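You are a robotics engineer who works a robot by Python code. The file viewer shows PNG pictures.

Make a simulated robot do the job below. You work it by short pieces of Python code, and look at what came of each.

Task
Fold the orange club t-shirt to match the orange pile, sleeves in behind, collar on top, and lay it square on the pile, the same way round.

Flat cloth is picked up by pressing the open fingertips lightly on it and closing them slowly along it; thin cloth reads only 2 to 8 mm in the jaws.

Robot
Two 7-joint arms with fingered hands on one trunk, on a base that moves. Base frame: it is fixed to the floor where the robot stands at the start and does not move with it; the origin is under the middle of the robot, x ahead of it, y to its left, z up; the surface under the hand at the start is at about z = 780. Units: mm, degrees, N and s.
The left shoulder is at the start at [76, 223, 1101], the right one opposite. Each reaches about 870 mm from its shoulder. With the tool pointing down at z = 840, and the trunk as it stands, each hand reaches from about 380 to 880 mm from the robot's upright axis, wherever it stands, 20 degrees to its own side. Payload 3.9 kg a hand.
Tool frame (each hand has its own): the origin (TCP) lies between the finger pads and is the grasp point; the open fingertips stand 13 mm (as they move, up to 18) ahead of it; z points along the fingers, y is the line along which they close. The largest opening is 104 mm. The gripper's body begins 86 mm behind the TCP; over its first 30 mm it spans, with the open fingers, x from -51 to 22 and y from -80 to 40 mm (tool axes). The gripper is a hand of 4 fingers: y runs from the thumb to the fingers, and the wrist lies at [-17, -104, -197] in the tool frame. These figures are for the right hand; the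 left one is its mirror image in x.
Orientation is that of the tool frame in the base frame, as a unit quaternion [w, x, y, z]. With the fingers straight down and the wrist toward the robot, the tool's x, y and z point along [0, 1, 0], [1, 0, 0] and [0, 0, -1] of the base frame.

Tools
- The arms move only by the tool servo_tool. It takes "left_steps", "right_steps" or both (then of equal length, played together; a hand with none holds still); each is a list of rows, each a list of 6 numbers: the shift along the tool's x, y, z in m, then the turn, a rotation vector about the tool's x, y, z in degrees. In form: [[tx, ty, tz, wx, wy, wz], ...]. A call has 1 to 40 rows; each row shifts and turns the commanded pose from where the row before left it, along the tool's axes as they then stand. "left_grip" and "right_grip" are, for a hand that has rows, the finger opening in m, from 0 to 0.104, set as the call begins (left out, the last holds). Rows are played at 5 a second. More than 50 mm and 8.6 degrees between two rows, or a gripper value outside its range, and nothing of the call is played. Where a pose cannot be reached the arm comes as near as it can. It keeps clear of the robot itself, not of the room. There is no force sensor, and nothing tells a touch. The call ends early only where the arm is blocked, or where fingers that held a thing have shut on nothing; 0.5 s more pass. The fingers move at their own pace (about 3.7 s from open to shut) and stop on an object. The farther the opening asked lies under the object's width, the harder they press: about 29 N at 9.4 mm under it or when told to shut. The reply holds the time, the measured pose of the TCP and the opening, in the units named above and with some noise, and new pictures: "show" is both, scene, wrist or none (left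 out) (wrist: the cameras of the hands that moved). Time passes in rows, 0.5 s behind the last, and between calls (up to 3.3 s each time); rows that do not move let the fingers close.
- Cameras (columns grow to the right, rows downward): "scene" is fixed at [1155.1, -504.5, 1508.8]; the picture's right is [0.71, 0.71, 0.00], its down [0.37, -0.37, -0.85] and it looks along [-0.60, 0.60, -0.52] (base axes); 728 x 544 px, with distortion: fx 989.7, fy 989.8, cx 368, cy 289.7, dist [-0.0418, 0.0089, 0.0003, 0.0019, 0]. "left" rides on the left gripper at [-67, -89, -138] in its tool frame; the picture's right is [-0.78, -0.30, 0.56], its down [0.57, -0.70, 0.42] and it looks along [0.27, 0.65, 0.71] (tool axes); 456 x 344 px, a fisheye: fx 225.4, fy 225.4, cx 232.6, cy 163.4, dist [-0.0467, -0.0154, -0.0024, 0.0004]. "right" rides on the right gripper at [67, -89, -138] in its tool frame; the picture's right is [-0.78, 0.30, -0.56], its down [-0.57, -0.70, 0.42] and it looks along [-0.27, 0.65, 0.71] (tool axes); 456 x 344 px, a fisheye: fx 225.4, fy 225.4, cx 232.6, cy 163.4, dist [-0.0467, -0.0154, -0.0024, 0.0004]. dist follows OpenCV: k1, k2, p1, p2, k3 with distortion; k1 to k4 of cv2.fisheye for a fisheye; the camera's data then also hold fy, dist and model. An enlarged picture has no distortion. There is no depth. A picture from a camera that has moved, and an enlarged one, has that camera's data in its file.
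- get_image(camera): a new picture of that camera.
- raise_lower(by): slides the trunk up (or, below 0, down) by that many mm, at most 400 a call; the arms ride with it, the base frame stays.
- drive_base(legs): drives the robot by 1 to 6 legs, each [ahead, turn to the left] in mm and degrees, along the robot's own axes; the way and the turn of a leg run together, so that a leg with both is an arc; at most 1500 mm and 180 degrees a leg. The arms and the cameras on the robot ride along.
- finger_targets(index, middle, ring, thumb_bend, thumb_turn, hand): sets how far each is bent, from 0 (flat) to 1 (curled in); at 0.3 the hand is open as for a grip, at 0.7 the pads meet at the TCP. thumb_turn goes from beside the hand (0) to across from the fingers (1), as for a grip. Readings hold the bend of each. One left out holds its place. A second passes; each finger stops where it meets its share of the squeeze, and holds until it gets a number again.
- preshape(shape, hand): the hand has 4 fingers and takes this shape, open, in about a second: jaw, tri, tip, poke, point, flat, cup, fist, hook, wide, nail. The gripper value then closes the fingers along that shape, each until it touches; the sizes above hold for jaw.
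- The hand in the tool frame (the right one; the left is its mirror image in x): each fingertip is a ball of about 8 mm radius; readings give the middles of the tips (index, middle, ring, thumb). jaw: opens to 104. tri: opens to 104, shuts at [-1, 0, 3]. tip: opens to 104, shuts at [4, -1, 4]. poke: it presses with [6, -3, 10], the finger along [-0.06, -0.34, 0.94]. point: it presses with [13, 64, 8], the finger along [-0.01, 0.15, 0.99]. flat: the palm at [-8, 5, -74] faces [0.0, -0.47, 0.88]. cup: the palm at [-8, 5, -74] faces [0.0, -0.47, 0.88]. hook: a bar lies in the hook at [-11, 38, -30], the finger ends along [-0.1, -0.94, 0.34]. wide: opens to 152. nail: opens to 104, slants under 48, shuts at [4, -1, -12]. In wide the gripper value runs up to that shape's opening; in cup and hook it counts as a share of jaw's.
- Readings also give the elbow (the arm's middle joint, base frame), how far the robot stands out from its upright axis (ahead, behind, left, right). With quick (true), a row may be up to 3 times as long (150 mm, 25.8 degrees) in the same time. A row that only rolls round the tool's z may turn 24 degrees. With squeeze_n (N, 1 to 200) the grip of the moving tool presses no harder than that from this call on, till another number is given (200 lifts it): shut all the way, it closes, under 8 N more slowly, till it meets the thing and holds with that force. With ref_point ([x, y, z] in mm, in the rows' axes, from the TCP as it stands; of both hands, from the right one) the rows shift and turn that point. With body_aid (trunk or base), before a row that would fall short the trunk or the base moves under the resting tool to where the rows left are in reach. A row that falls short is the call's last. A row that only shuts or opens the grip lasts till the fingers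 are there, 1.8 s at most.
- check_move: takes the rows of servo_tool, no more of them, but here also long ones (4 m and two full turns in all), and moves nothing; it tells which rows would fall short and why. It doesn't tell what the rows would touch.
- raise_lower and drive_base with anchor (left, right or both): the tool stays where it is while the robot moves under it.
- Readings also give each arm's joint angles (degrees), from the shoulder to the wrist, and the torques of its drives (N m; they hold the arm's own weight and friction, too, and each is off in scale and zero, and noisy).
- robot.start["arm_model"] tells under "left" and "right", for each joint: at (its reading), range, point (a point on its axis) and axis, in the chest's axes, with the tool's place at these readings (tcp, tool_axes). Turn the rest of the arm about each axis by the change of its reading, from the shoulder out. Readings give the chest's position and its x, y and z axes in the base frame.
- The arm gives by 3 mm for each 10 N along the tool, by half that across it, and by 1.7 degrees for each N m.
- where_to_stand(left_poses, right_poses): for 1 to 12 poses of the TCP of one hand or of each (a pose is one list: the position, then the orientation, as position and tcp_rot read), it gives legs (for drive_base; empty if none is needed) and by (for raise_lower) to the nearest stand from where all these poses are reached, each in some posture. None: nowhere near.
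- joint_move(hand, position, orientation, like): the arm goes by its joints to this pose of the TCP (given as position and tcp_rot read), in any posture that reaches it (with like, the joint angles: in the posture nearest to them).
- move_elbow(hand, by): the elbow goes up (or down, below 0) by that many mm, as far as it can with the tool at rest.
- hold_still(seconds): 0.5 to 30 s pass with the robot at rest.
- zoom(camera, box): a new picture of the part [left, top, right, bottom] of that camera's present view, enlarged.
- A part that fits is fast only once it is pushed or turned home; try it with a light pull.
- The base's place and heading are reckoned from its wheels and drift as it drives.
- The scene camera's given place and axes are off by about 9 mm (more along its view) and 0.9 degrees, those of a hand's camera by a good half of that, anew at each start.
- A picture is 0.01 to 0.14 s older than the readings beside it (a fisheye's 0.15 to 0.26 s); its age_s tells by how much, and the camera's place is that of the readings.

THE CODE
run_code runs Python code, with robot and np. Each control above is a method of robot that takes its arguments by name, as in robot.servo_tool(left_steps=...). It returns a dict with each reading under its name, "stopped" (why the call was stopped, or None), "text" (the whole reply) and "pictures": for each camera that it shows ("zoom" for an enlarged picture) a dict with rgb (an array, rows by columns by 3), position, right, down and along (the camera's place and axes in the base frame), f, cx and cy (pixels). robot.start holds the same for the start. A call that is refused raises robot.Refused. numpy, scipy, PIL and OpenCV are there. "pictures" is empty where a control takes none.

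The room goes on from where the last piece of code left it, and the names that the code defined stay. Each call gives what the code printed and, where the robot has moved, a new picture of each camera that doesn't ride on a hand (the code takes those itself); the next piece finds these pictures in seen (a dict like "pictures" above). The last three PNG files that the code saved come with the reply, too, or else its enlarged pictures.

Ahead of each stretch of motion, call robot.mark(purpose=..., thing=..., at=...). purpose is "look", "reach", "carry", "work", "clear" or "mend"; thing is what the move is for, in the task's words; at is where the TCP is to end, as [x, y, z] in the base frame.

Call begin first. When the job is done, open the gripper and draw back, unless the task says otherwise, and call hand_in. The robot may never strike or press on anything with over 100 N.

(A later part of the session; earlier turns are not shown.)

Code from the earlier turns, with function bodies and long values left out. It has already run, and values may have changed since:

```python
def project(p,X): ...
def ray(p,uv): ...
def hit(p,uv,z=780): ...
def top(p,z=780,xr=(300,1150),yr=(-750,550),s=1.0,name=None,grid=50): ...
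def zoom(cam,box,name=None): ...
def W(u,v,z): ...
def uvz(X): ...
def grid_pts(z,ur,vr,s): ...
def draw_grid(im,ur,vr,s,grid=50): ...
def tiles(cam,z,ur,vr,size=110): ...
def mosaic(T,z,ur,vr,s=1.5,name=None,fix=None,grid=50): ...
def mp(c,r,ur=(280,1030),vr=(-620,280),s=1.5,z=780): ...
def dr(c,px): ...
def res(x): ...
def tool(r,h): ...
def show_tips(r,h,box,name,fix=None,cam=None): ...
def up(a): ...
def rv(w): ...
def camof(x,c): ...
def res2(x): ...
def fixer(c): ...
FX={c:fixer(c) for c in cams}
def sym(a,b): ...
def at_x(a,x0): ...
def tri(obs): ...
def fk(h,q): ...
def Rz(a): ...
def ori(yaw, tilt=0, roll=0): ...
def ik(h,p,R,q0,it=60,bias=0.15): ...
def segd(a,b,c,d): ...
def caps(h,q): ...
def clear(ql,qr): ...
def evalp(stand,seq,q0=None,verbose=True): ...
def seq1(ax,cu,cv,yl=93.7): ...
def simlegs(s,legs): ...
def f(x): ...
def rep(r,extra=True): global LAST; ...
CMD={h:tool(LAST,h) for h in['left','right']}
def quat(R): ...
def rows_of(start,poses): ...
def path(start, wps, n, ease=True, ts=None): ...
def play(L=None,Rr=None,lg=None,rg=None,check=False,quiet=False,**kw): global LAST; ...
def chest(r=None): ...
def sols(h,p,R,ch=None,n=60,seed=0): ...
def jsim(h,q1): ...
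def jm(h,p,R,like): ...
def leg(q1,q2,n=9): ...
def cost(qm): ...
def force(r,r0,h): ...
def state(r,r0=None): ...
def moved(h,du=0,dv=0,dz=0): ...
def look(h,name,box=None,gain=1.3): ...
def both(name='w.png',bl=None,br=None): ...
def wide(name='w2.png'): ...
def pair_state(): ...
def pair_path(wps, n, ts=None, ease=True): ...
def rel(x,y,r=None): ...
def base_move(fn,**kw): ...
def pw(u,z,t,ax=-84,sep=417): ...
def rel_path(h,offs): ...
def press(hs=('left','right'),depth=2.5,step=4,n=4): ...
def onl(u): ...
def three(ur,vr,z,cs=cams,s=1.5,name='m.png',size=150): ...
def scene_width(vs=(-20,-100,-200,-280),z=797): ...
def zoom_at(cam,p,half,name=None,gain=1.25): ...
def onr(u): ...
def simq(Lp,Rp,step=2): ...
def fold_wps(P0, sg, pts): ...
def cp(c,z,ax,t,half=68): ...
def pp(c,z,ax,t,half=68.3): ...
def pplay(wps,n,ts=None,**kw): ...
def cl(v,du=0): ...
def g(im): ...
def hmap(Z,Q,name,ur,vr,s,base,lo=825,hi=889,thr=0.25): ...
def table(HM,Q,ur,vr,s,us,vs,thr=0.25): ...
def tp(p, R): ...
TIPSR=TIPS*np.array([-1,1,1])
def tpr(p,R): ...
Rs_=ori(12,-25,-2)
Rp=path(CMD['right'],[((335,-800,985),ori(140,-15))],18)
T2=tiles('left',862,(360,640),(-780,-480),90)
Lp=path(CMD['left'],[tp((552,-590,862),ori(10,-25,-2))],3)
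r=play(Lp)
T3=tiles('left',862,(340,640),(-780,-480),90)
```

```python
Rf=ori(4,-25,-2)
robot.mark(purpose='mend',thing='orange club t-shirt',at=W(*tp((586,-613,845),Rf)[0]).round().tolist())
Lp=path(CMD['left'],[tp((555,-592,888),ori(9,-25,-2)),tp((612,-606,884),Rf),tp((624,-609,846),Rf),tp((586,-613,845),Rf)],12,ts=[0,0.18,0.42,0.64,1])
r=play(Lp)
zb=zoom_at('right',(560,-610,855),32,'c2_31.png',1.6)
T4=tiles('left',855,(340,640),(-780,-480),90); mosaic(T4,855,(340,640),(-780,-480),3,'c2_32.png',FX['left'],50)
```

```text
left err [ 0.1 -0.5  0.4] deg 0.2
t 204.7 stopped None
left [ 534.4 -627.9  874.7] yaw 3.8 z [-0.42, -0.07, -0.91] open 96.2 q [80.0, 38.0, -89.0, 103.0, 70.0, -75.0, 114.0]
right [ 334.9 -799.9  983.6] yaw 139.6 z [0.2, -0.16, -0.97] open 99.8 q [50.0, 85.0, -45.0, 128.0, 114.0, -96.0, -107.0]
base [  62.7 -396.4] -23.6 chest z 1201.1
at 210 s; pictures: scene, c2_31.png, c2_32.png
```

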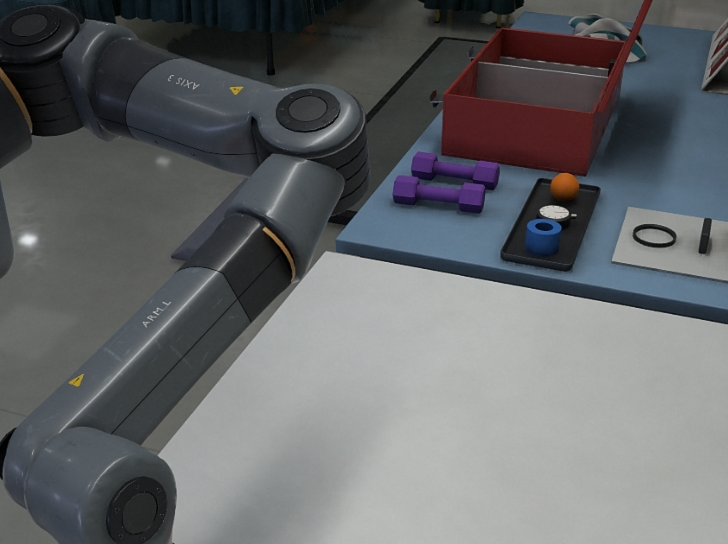

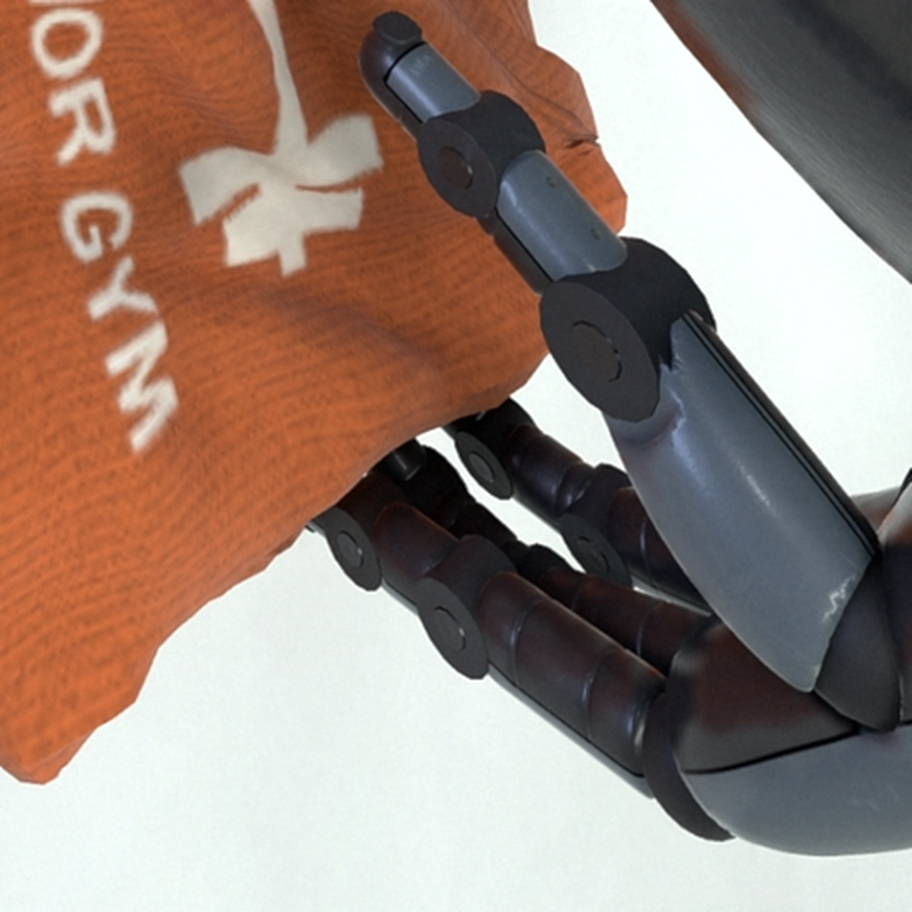

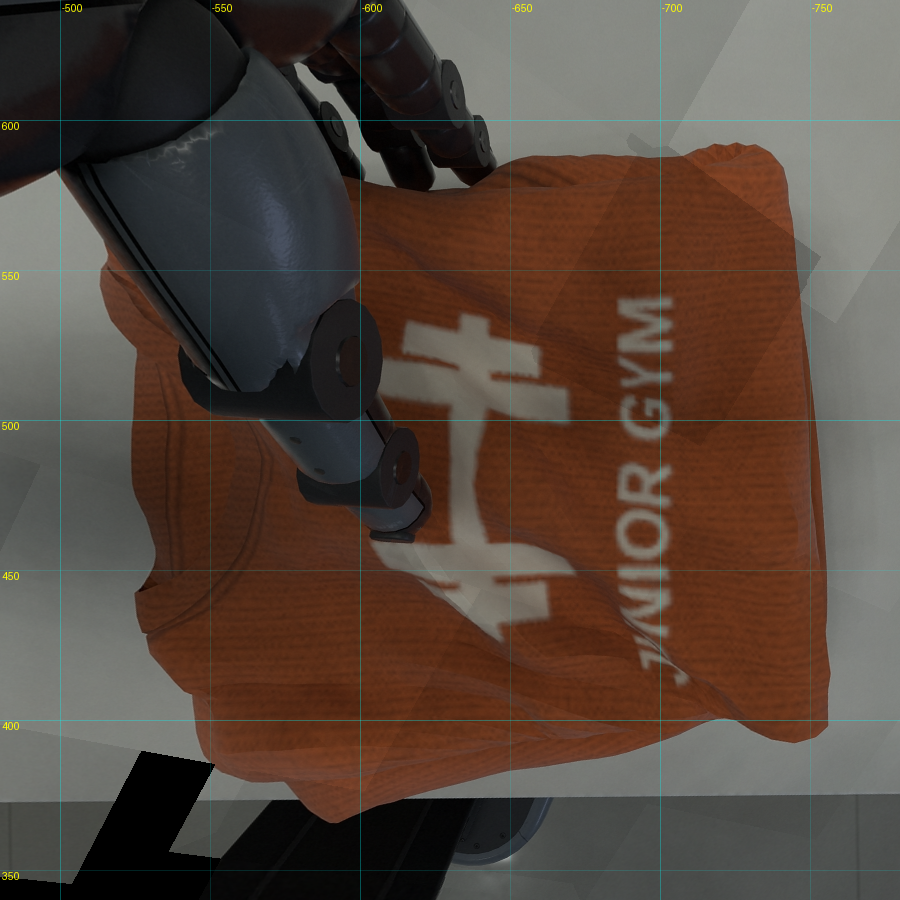

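```python
robot.mark(purpose='clear',thing='orange club t-shirt',at=W(610,-510,1000).round().tolist())
Lp=path(CMD['left'],[tp((580,-614,846),Rf),tp((622,-608,850),Rf),tp((640,-590,900),Rf),((610,-510,1000),ori(0,-25))],14,ts=[0,0.14,0.4,0.58,1])
Rn=ori(186,-25,2)
Rp=path(CMD['right'],[((335,-790,983),ori(150,-17)),tpr((322,-640,925),ori(180,-24,2))],14,ts=[0,0.35,1])
r=play(Lp,Rp,check=True)
if 'every row' in r['text']:
    r=play(Lp,Rp)
    T5=tiles('left',855,(340,640),(-780,-480),80); mosaic(T5,855,(340,640),(-780,-480),3,'c2_33.png',FX['left'],50)
    T6=tiles('right',840,(320,620),(-780,-480),80); mosaic(T6,840,(320,620),(-780,-480),3,'c2_34.png',FX['right'],50)
    print(uvz(T5[0]['position']),uvz(T6[0]['position']))
```

```text
every row is in reach
left fingertips at the last pose, as now bent (base frame): [[822.0, -187.0, 973.0], [813.0, -166.0, 971.0], [804.0, -143.0, 974.0], [721.0, -222.0, 1025.0]]
right fingertips at the last pose, as now bent (base frame): [[577.0, -459.0, 927.0], [566.0, -439.0, 924.0], [555.0, -417.0, 927.0], [669.0, -402.0, 976.0]]
left err [-0.6 -0.9  0.4] deg 0.4
right err [ 0.7 -0.2 -1.1] deg 0.2
t 214.0 stopped None
left [ 609.4 -510.9 1000.4] yaw 0.3 z [-0.42, -0.0, -0.91] open 96.2 q [85.0, 64.0, -81.0, 114.0, 84.0, -81.0, 93.0]
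right [ 375.7 -651.1  952.3] yaw 179.8 z [0.41, -0.03, -0.91] open 99.8 q [59.0, 59.0, -60.0, 138.0, 92.0, -102.0, -112.0]
base [  62.7 -396.4] -23.6 chest z 1201.4
[ 587.5 -577.4 1163.5] [ 400.1 -714.3 1116.3]
at 221 s; pictures: scene, c2_33.png, c2_34.png
```

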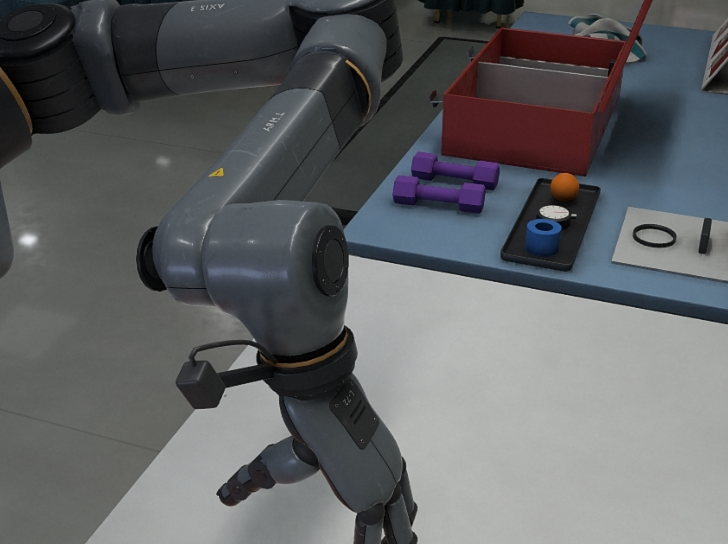

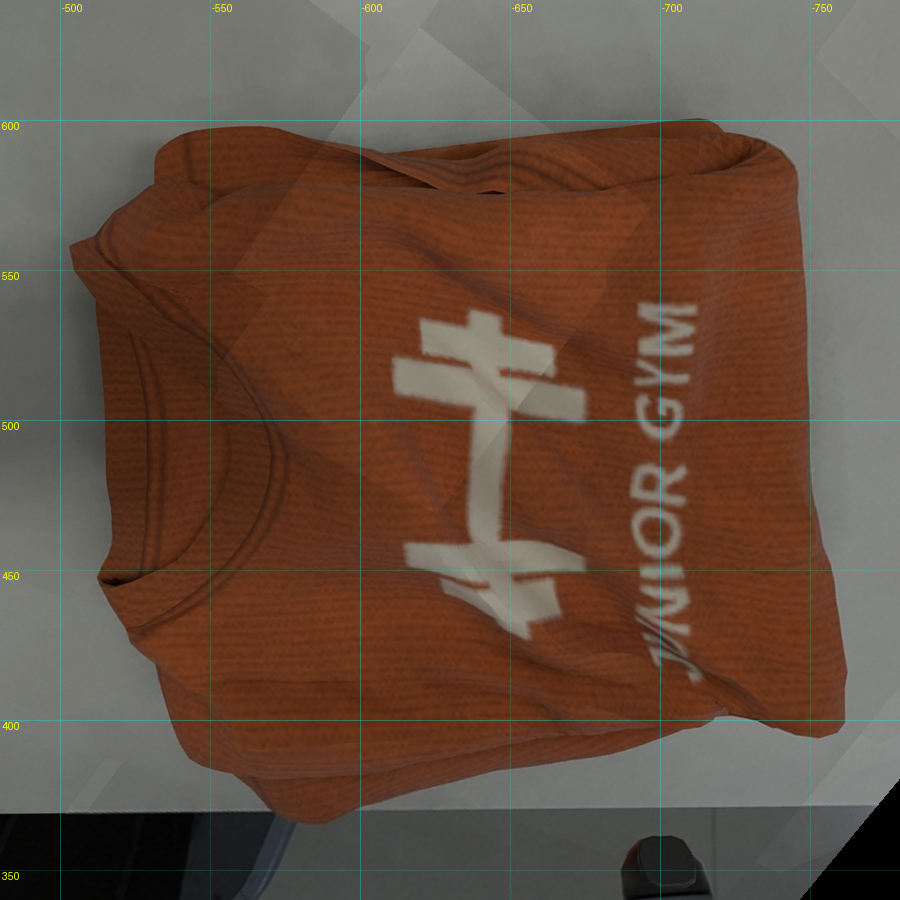

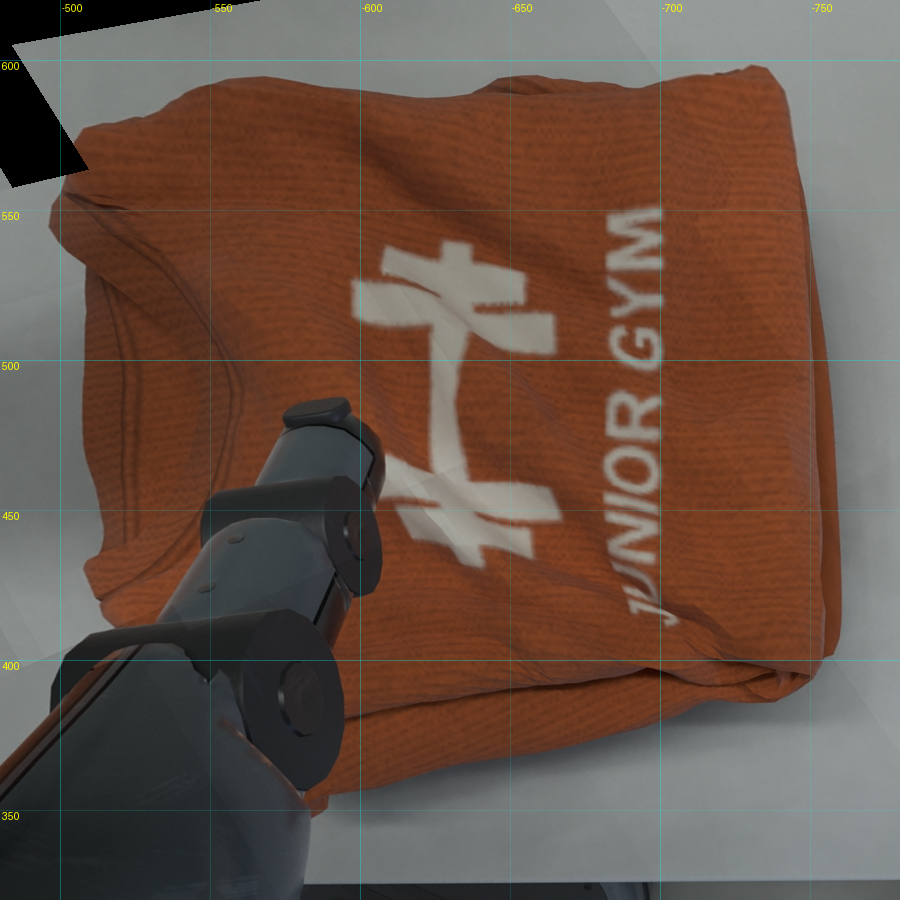

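```python
Rn=ori(188,-22,2)
print([uvz(Rn@(t-TIPSR[1])).tolist() for t in TIPSR])
robot.mark(purpose='mend',thing='orange club t-shirt',at=W(*tpr((392,-590,847),Rn)[0]).round().tolist())
Rp=path(CMD['right'],[tpr((318,-603,850),Rn),tpr((326,-599,816),Rn),tpr((350,-596,823),Rn),tpr((370,-593,840),Rn),tpr((392,-590,847),Rn)],14,ts=[0,0.3,0.5,0.66,0.83,1])
r=play(None,Rp,check=True)
if 'every row' in r['text']:
    r=play(None,Rp)
    T5=tiles('left',850,(340,640),(-780,-480),80); mosaic(T5,850,(340,640),(-780,-480),3,'c2_35.png',FX['left'],50)
    zb=zoom_at('right',(385,-610,845),65,'c2_36.png',1.6)
```

```text
[[3.4438338375730067, -22.692643739313496, 2.0454653797566786], [0.0, 0.0, 0.0], [-4.529775440593064, 23.72544938301911, 2.9298781598554413], [110.44005335587238, 4.525728164015823, 48.088589076177925]]
every row is in reach
right fingertips at the last pose, as now bent (base frame): [[622.0, -382.0, 849.0], [608.0, -363.0, 847.0], [594.0, -344.0, 850.0], [706.0, -312.0, 895.0]]
right err [1.  0.1 0.3] deg 0.4
t 224.6 stopped None
left [ 610.2 -510.4 1000.3] yaw -0.3 z [-0.42, 0.0, -0.91] open 96.2 q [85.0, 64.0, -81.0, 113.0, 84.0, -81.0, 92.0]
right [ 448.  -593.1  873.8] yaw -172.1 z [0.38, 0.02, -0.92] open 99.8 q [62.0, 38.0, -72.0, 117.0, 81.0, -100.0, -121.0]
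base [  62.7 -396.4] -23.6 chest z 1201.4
at 229 s; pictures: scene, c2_35.png, c2_36.png
```

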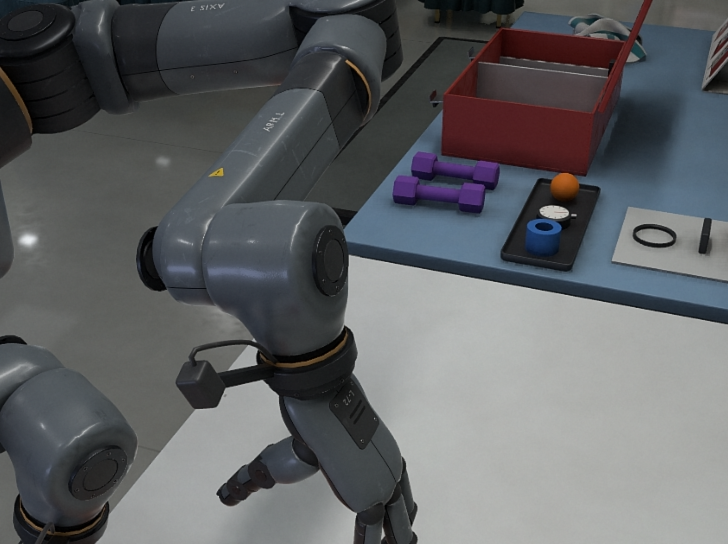

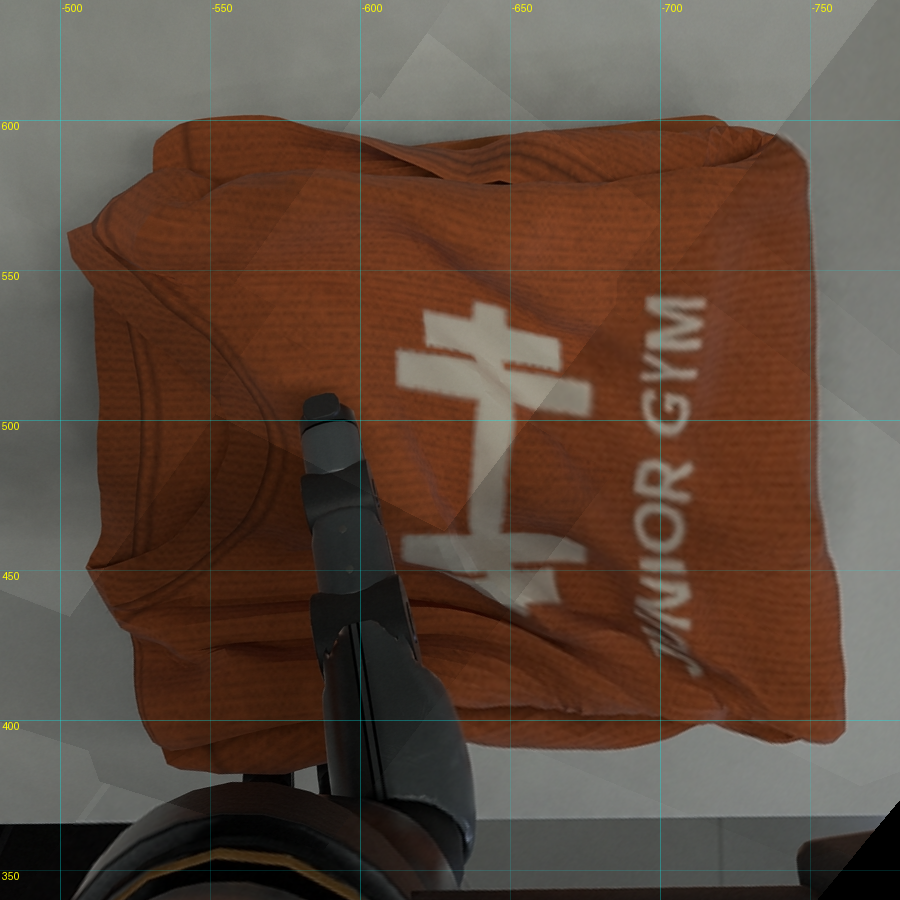

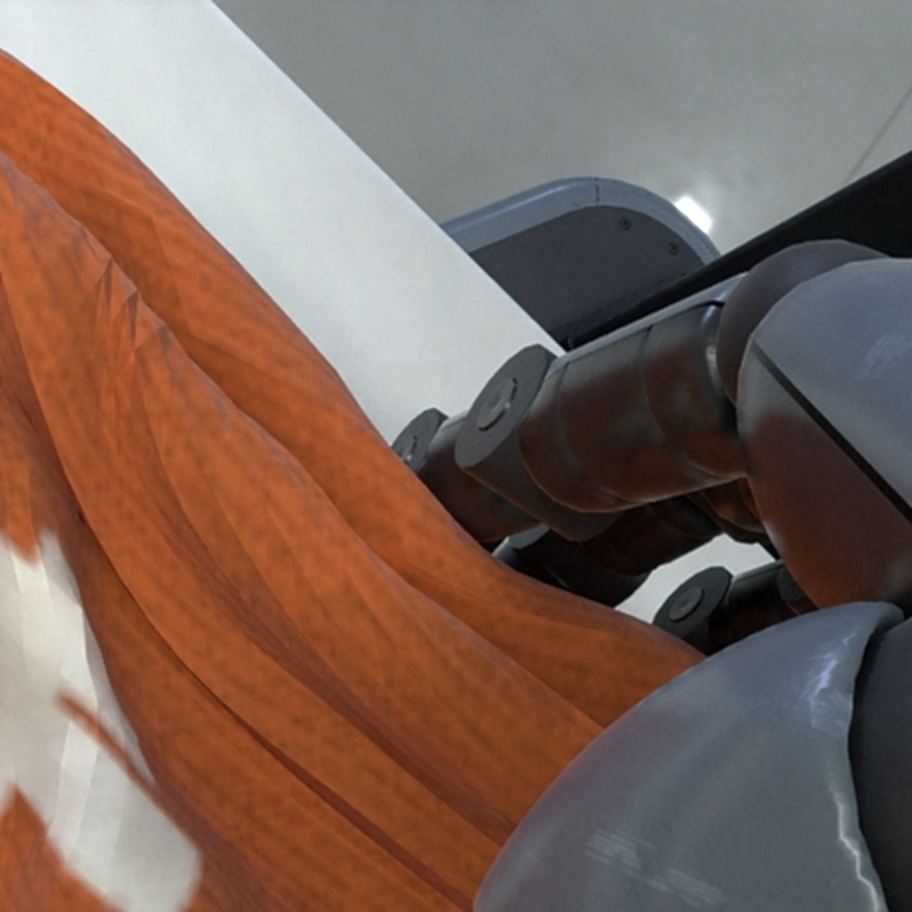

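```python
robot.mark(purpose='clear',thing='orange club t-shirt',at=W(*tpr((335,-630,915),ori(184,-24,2))[0]).round().tolist())
Rp=path(CMD['right'],[tpr((345,-596,845),Rn),tpr((335,-630,915),ori(184,-24,2))],7,ts=[0,0.5,1])
r=play(None,Rp)
T5=tiles('left',855,(340,640),(-780,-480),80); mosaic(T5,855,(340,640),(-780,-480),3,'c2_37.png',FX['left'],50)
T6=tiles('right',845,(320,620),(-780,-480),80); mosaic(T6,845,(320,620),(-780,-480),3,'c2_38.png',FX['right'],50)
print(uvz(T5[0]['position']),uvz(T6[0]['position']))
```

```text
right err [ 0.3  0.6 -0.3] deg 0.1
t 231.4 stopped None
left [ 610.4 -510.3 1000.6] yaw -0.3 z [-0.42, 0.0, -0.91] open 96.2 q [85.0, 64.0, -81.0, 113.0, 84.0, -81.0, 92.0]
right [ 388.9 -636.6  943.1] yaw -176.0 z [0.41, -0.01, -0.91] open 97.6 q [62.0, 56.0, -64.0, 136.0, 91.0, -100.0, -115.0]
base [  62.7 -396.4] -23.6 chest z 1201.5
[ 588.  -576.6 1163.5] [ 418.1 -698.4 1106.3]
at 239 s; pictures: scene, c2_37.png, c2_38.png
```

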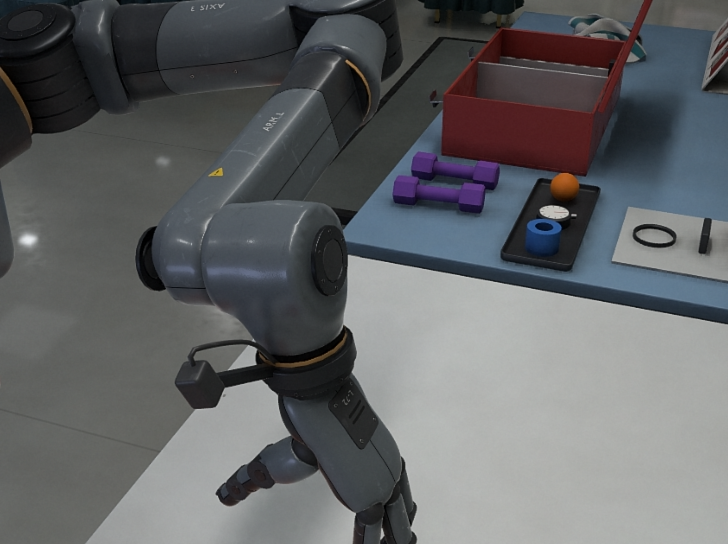

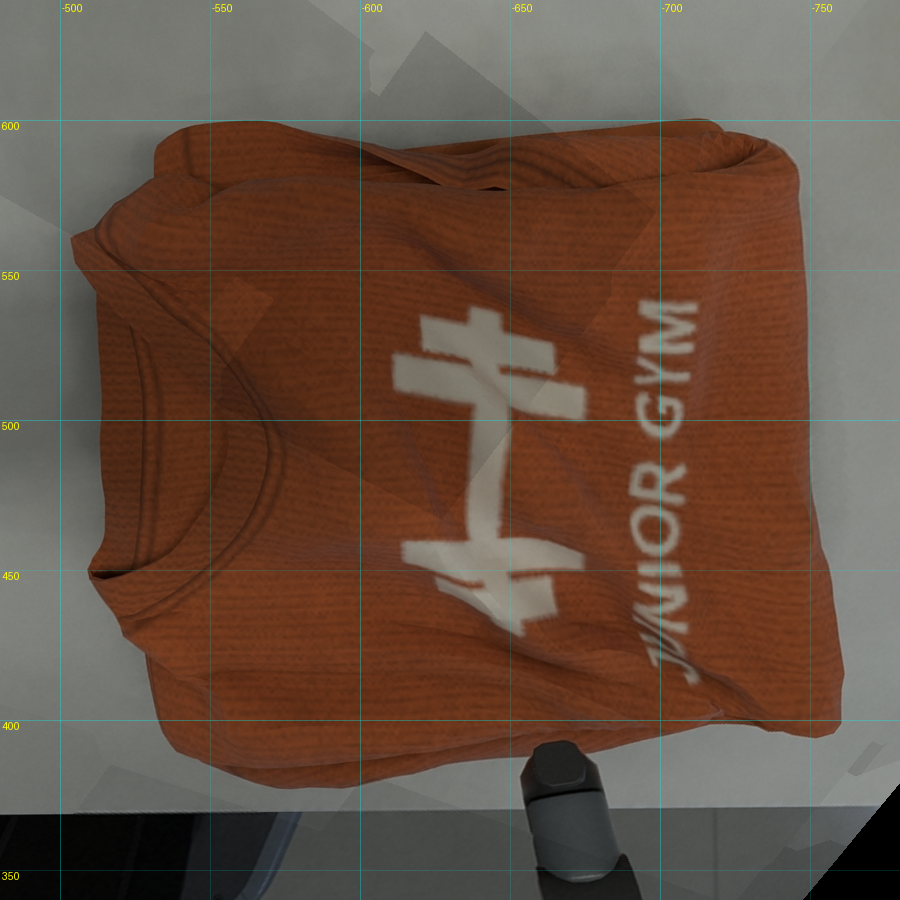

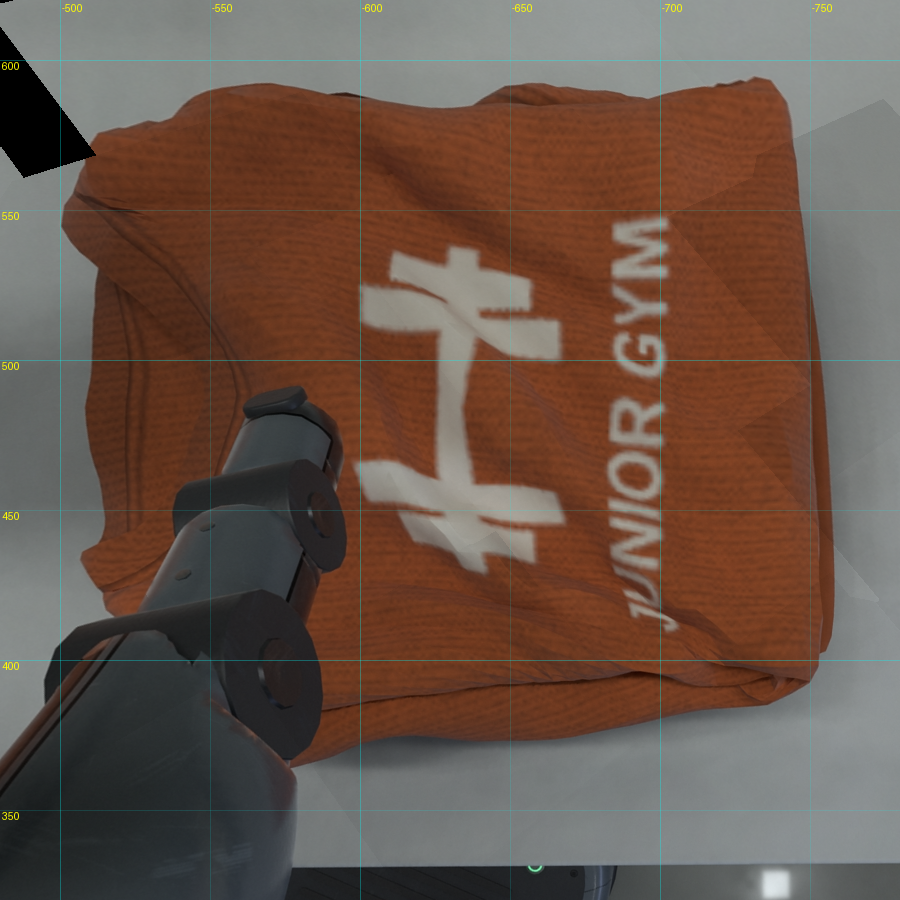

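```python
Rf=ori(10,-25,-2)
robot.mark(purpose='mend',thing='orange club t-shirt',at=W(*tp((571,-561,847),Rf)[0]).round().tolist())
Lp=path(CMD['left'],[tp((640,-545,880),ori(8,-25,-2)),tp((628,-554,837),Rf),tp((598,-557,842),Rf),tp((571,-561,847),Rf)],14,ts=[0,0.4,0.6,0.8,1])
Rp=path(CMD['right'],[((335,-810,990),ori(145,-15))],9); Rp=Rp+[Rp[-1]]*5
r=play(Lp,Rp,check=True)
if 'every row' in r['text']:
    r=play(Lp,Rp)
    zb=zoom_at('right',(530,-570,855),36,'c2_39.png',1.6)
    T4=tiles('left',855,(340,640),(-780,-480),90); mosaic(T4,855,(340,640),(-780,-480),3,'c2_40.png',FX['left'],50)
```

```text
every row is in reach
left fingertips at the last pose, as now bent (base frame): [[770.0, -280.0, 850.0], [757.0, -261.0, 848.0], [744.0, -241.0, 849.0], [676.0, -332.0, 901.0]]
right fingertips at the last pose, as now bent (base frame): [[593.0, -589.0, 971.0], [597.0, -566.0, 970.0], [600.0, -543.0, 974.0], [708.0, -597.0, 1004.0]]
left err [-0.5 -0.3  0.4] deg 0.2
right err [-0.1 -0.2 -0.9] deg 0.1
t 242.4 stopped None
left [ 520.6 -581.1  876.7] yaw 9.9 z [-0.41, -0.11, -0.91] open 96.2 q [77.0, 46.0, -89.0, 114.0, 67.0, -77.0, 123.0]
right [ 334.9 -810.2  989.1] yaw 145.1 z [0.21, -0.15, -0.97] open 97.6 q [53.0, 86.0, -49.0, 128.0, 114.0, -98.0, -113.0]
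base [  62.7 -396.4] -23.6 chest z 1205.0
at 248 s; pictures: scene, c2_39.png, c2_40.png
```

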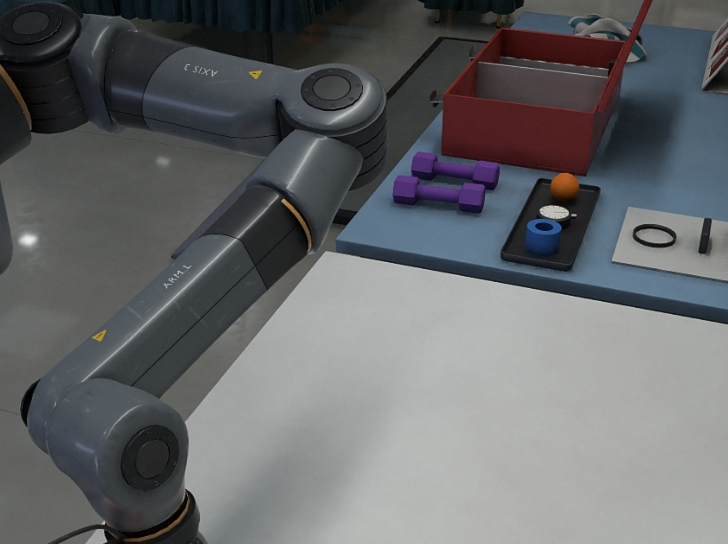

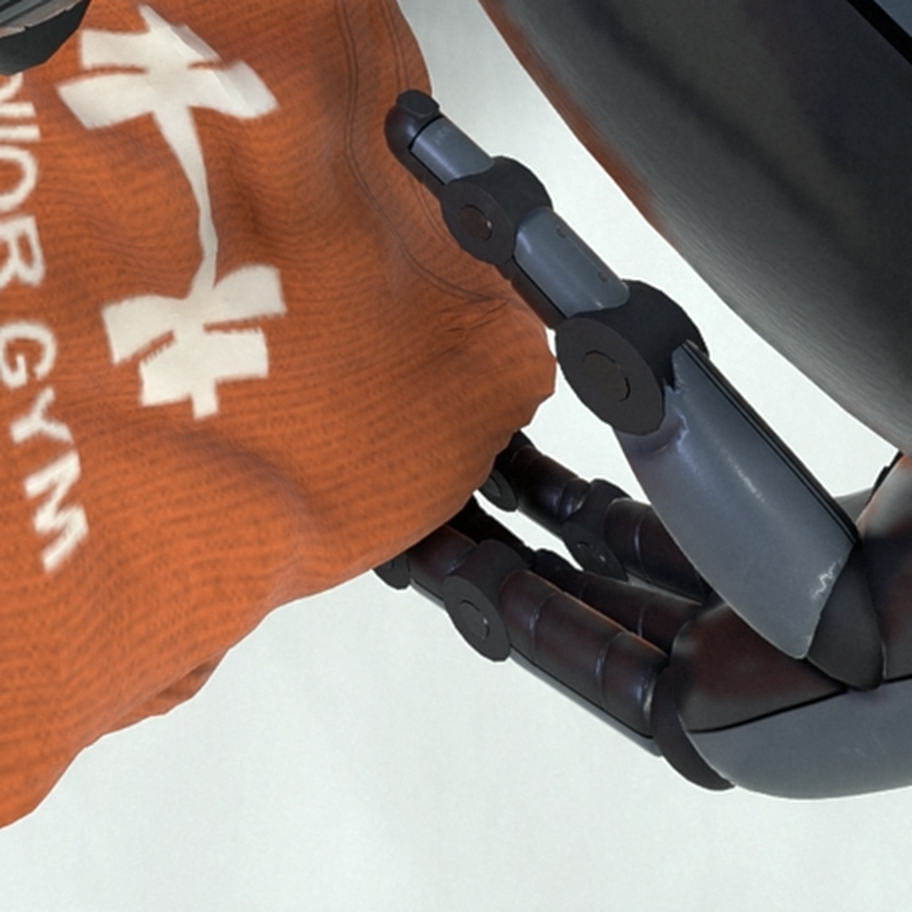

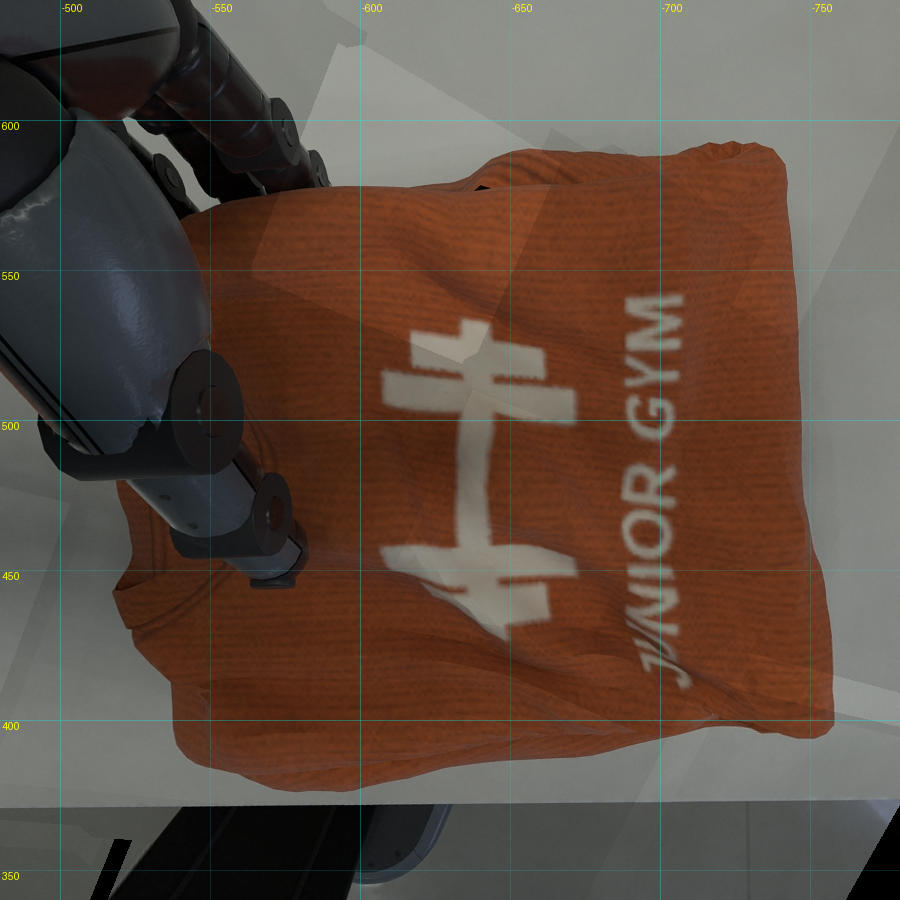

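```python
robot.mark(purpose='mend',thing='orange club t-shirt',at=W(*tp((432,-574,858),ori(8,-25,-2))[0]).round().tolist())
Lp=path(CMD['left'],[tp((615,-555,848),Rf),tp((610,-545,915),Rf),tp((560,-520,950),ori(8,-25,-2))],9,ts=[0,0.35,0.68,1])
r=play(Lp)
T4=tiles('left',858,(340,640),(-780,-480),90); mosaic(T4,858,(340,640),(-780,-480),3,'c2_41.png',FX['left'],50)
zb=zoom_at('right',(480,-620,850),52,'c2_42.png',1.6)
print(uvz(T4[0]['position']))
```

```text
left err [-0.1 -0.7  0.7] deg 0.5
t 250.4 stopped None
left [ 509.4 -538.8  980. ] yaw 8.4 z [-0.41, -0.1, -0.91] open 96.2 q [85.0, 60.0, -82.0, 128.0, 80.0, -83.0, 120.0]
right [ 334.8 -810.2  989.1] yaw 145.1 z [0.21, -0.15, -0.97] open 97.6 q [54.0, 86.0, -48.0, 128.0, 115.0, -98.0, -113.0]
base [  62.7 -396.4] -23.6 chest z 1200.2
[ 497.  -603.2 1144.9]
at 255 s; pictures: scene, c2_41.png, c2_42.png
```

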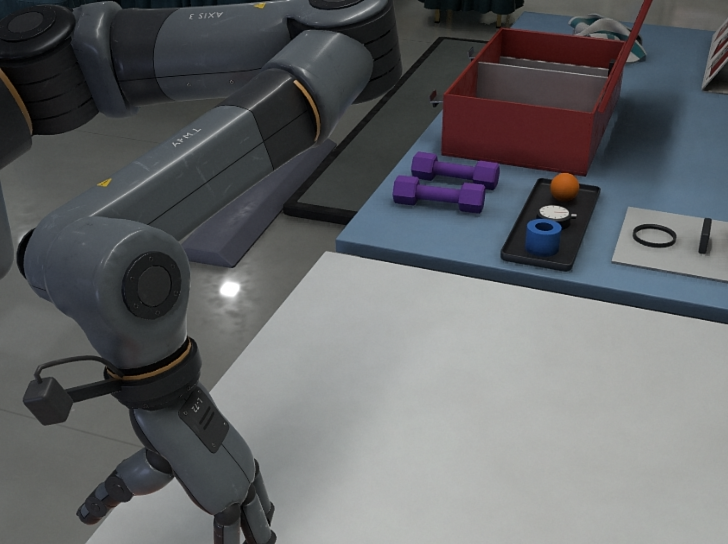

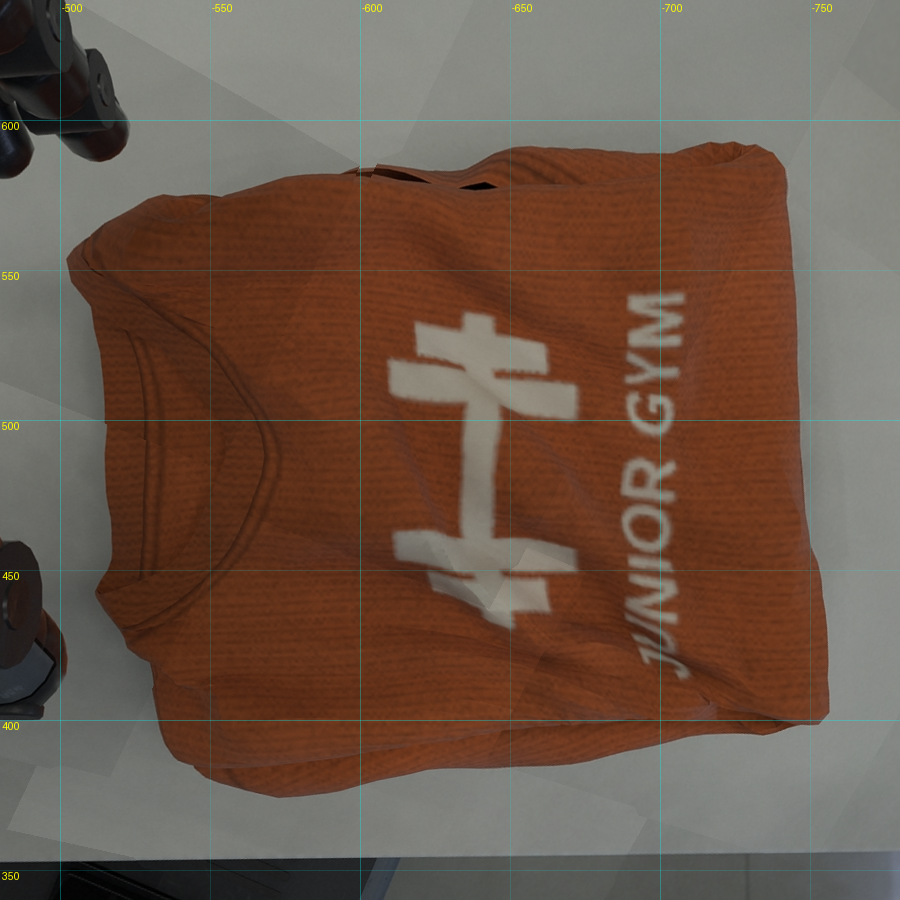

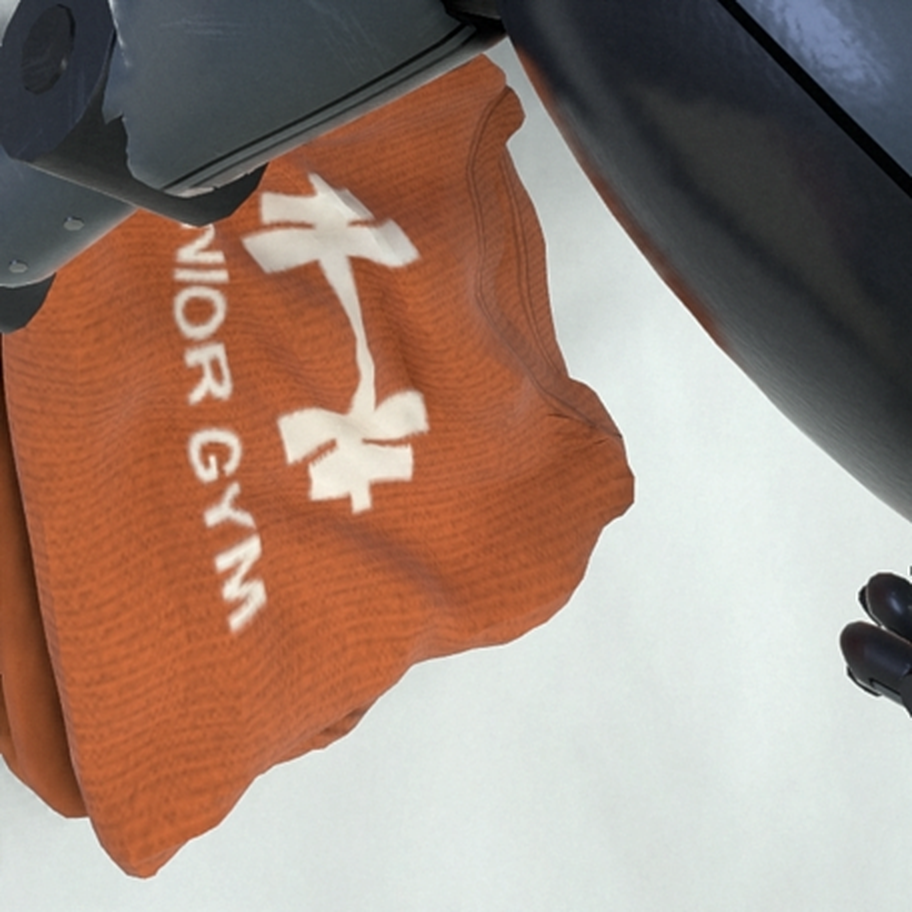

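```python
Rf=ori(8,-25,-2)
robot.mark(purpose='mend',thing='orange club t-shirt',at=W(*tp((426,-568,858),Rf)[0]).round().tolist())
Lp=path(CMD['left'],[tp((456,-562,895),Rf),tp((447,-565,859),Rf),tp((426,-568,858),Rf)],10,ts=[0,0.45,0.72,1])
r=play(Lp,check=True)
if 'every row' in r['text']:
    r=play(Lp)
    T4=tiles('left',858,(340,640),(-780,-480),90); mosaic(T4,858,(340,640),(-780,-480),3,'c2_43.png',FX['left'],50)
    zb=zoom_at('right',(480,-620,850),52,'c2_44.png',1.6)
```

```text
every row is in reach
left fingertips at the last pose, as now bent (base frame): [[641.0, -349.0, 860.0], [629.0, -330.0, 858.0], [616.0, -309.0, 860.0], [545.0, -398.0, 912.0]]
left err [-0.3 -0.4 -0. ] deg 0.3
t 257.4 stopped None
left [ 375.2 -586.4  887.3] yaw 7.9 z [-0.41, -0.09, -0.91] open 96.2 q [80.0, 39.0, -92.0, 131.0, 65.0, -84.0, 144.0]
right [ 334.7 -810.2  989.1] yaw 145.1 z [0.21, -0.15, -0.97] open 97.6 q [54.0, 86.0, -48.0, 128.0, 115.0, -98.0, -113.0]
base [  62.7 -396.4] -23.6 chest z 1200.6
at 262 s; pictures: scene, c2_43.png, c2_44.png
```

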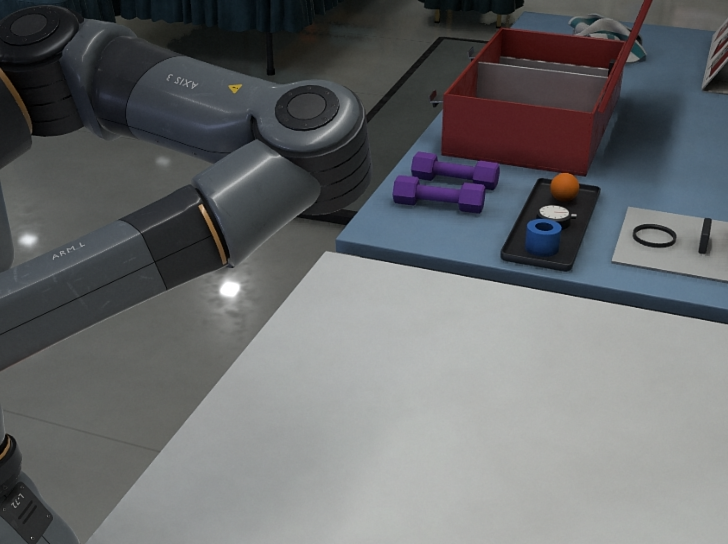

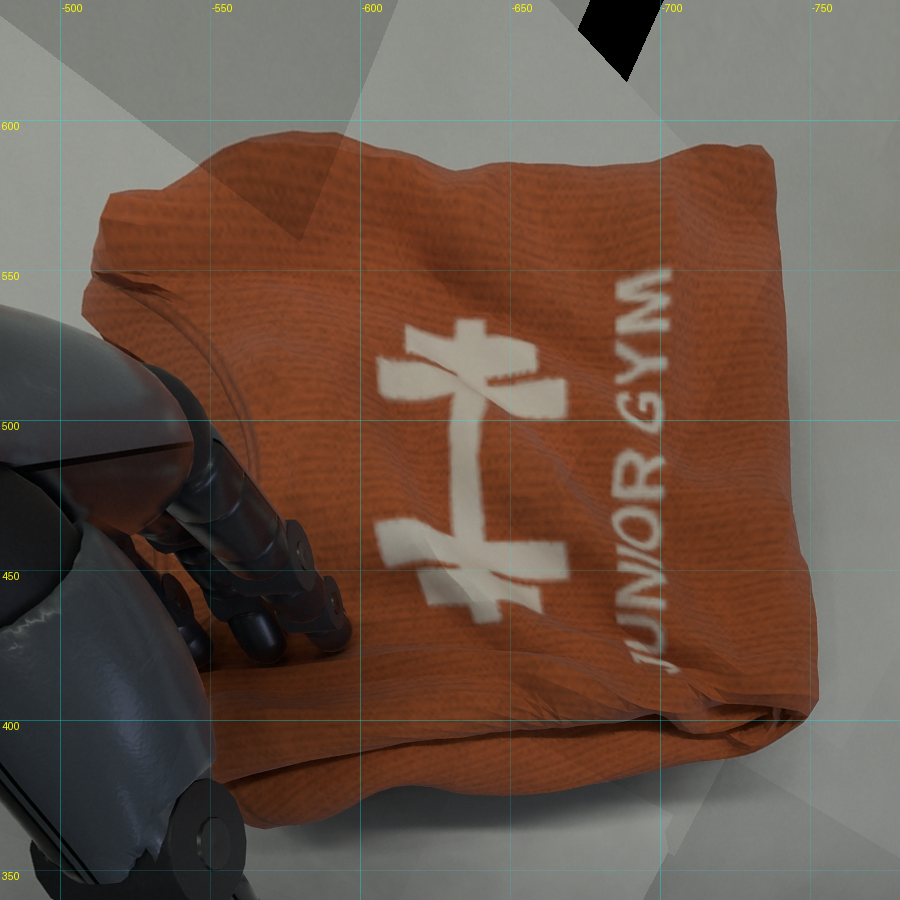

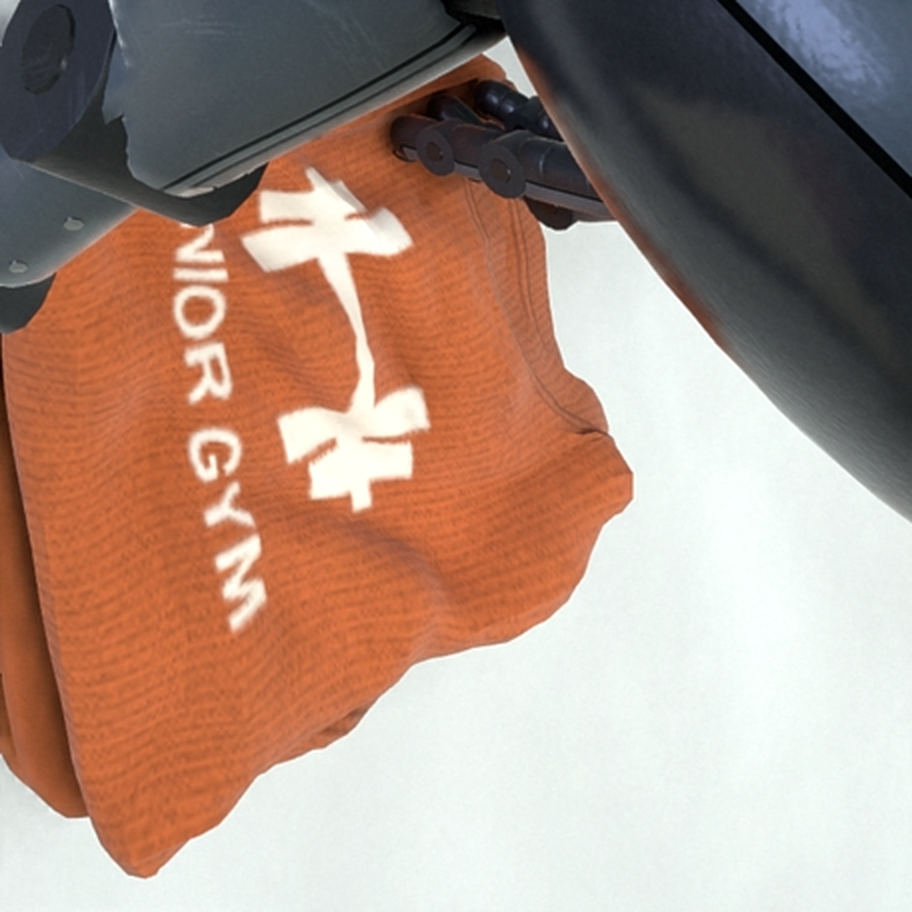

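```python
Lp=path(CMD['left'],[tp((426,-568,851),Rf),tp((412,-570,851),Rf)],4,ts=[0,0.4,1])
r=play(Lp,check=True)
if 'every row' in r['text']:
    r=play(Lp)
    T7=tiles('left',858,(340,640),(-780,-480),90); mosaic(T7,858,(340,640),(-780,-480),3,'c2_45.png',FX['left'],50)
    zb=zoom_at('right',(480,-620,850),52,'c2_46.png',1.6)
```

```text
every row is in reach
left fingertips at the last pose, as now bent (base frame): [[630.0, -357.0, 853.0], [617.0, -337.0, 851.0], [605.0, -317.0, 853.0], [534.0, -406.0, 905.0]]
left err [-0.4 -0.2 -0.1] deg 0.3
t 265.6 stopped None
left [ 361.1 -588.3  880.2] yaw 7.9 z [-0.41, -0.09, -0.91] open 95.2 q [80.0, 36.0, -93.0, 131.0, 64.0, -85.0, 146.0]
right [ 334.8 -810.2  989.1] yaw 145.1 z [0.21, -0.15, -0.97] open 97.6 q [54.0, 86.0, -48.0, 128.0, 115.0, -98.0, -113.0]
base [  62.7 -396.4] -23.6 chest z 1200.6
at 270 s; pictures: scene, c2_45.png, c2_46.png
```

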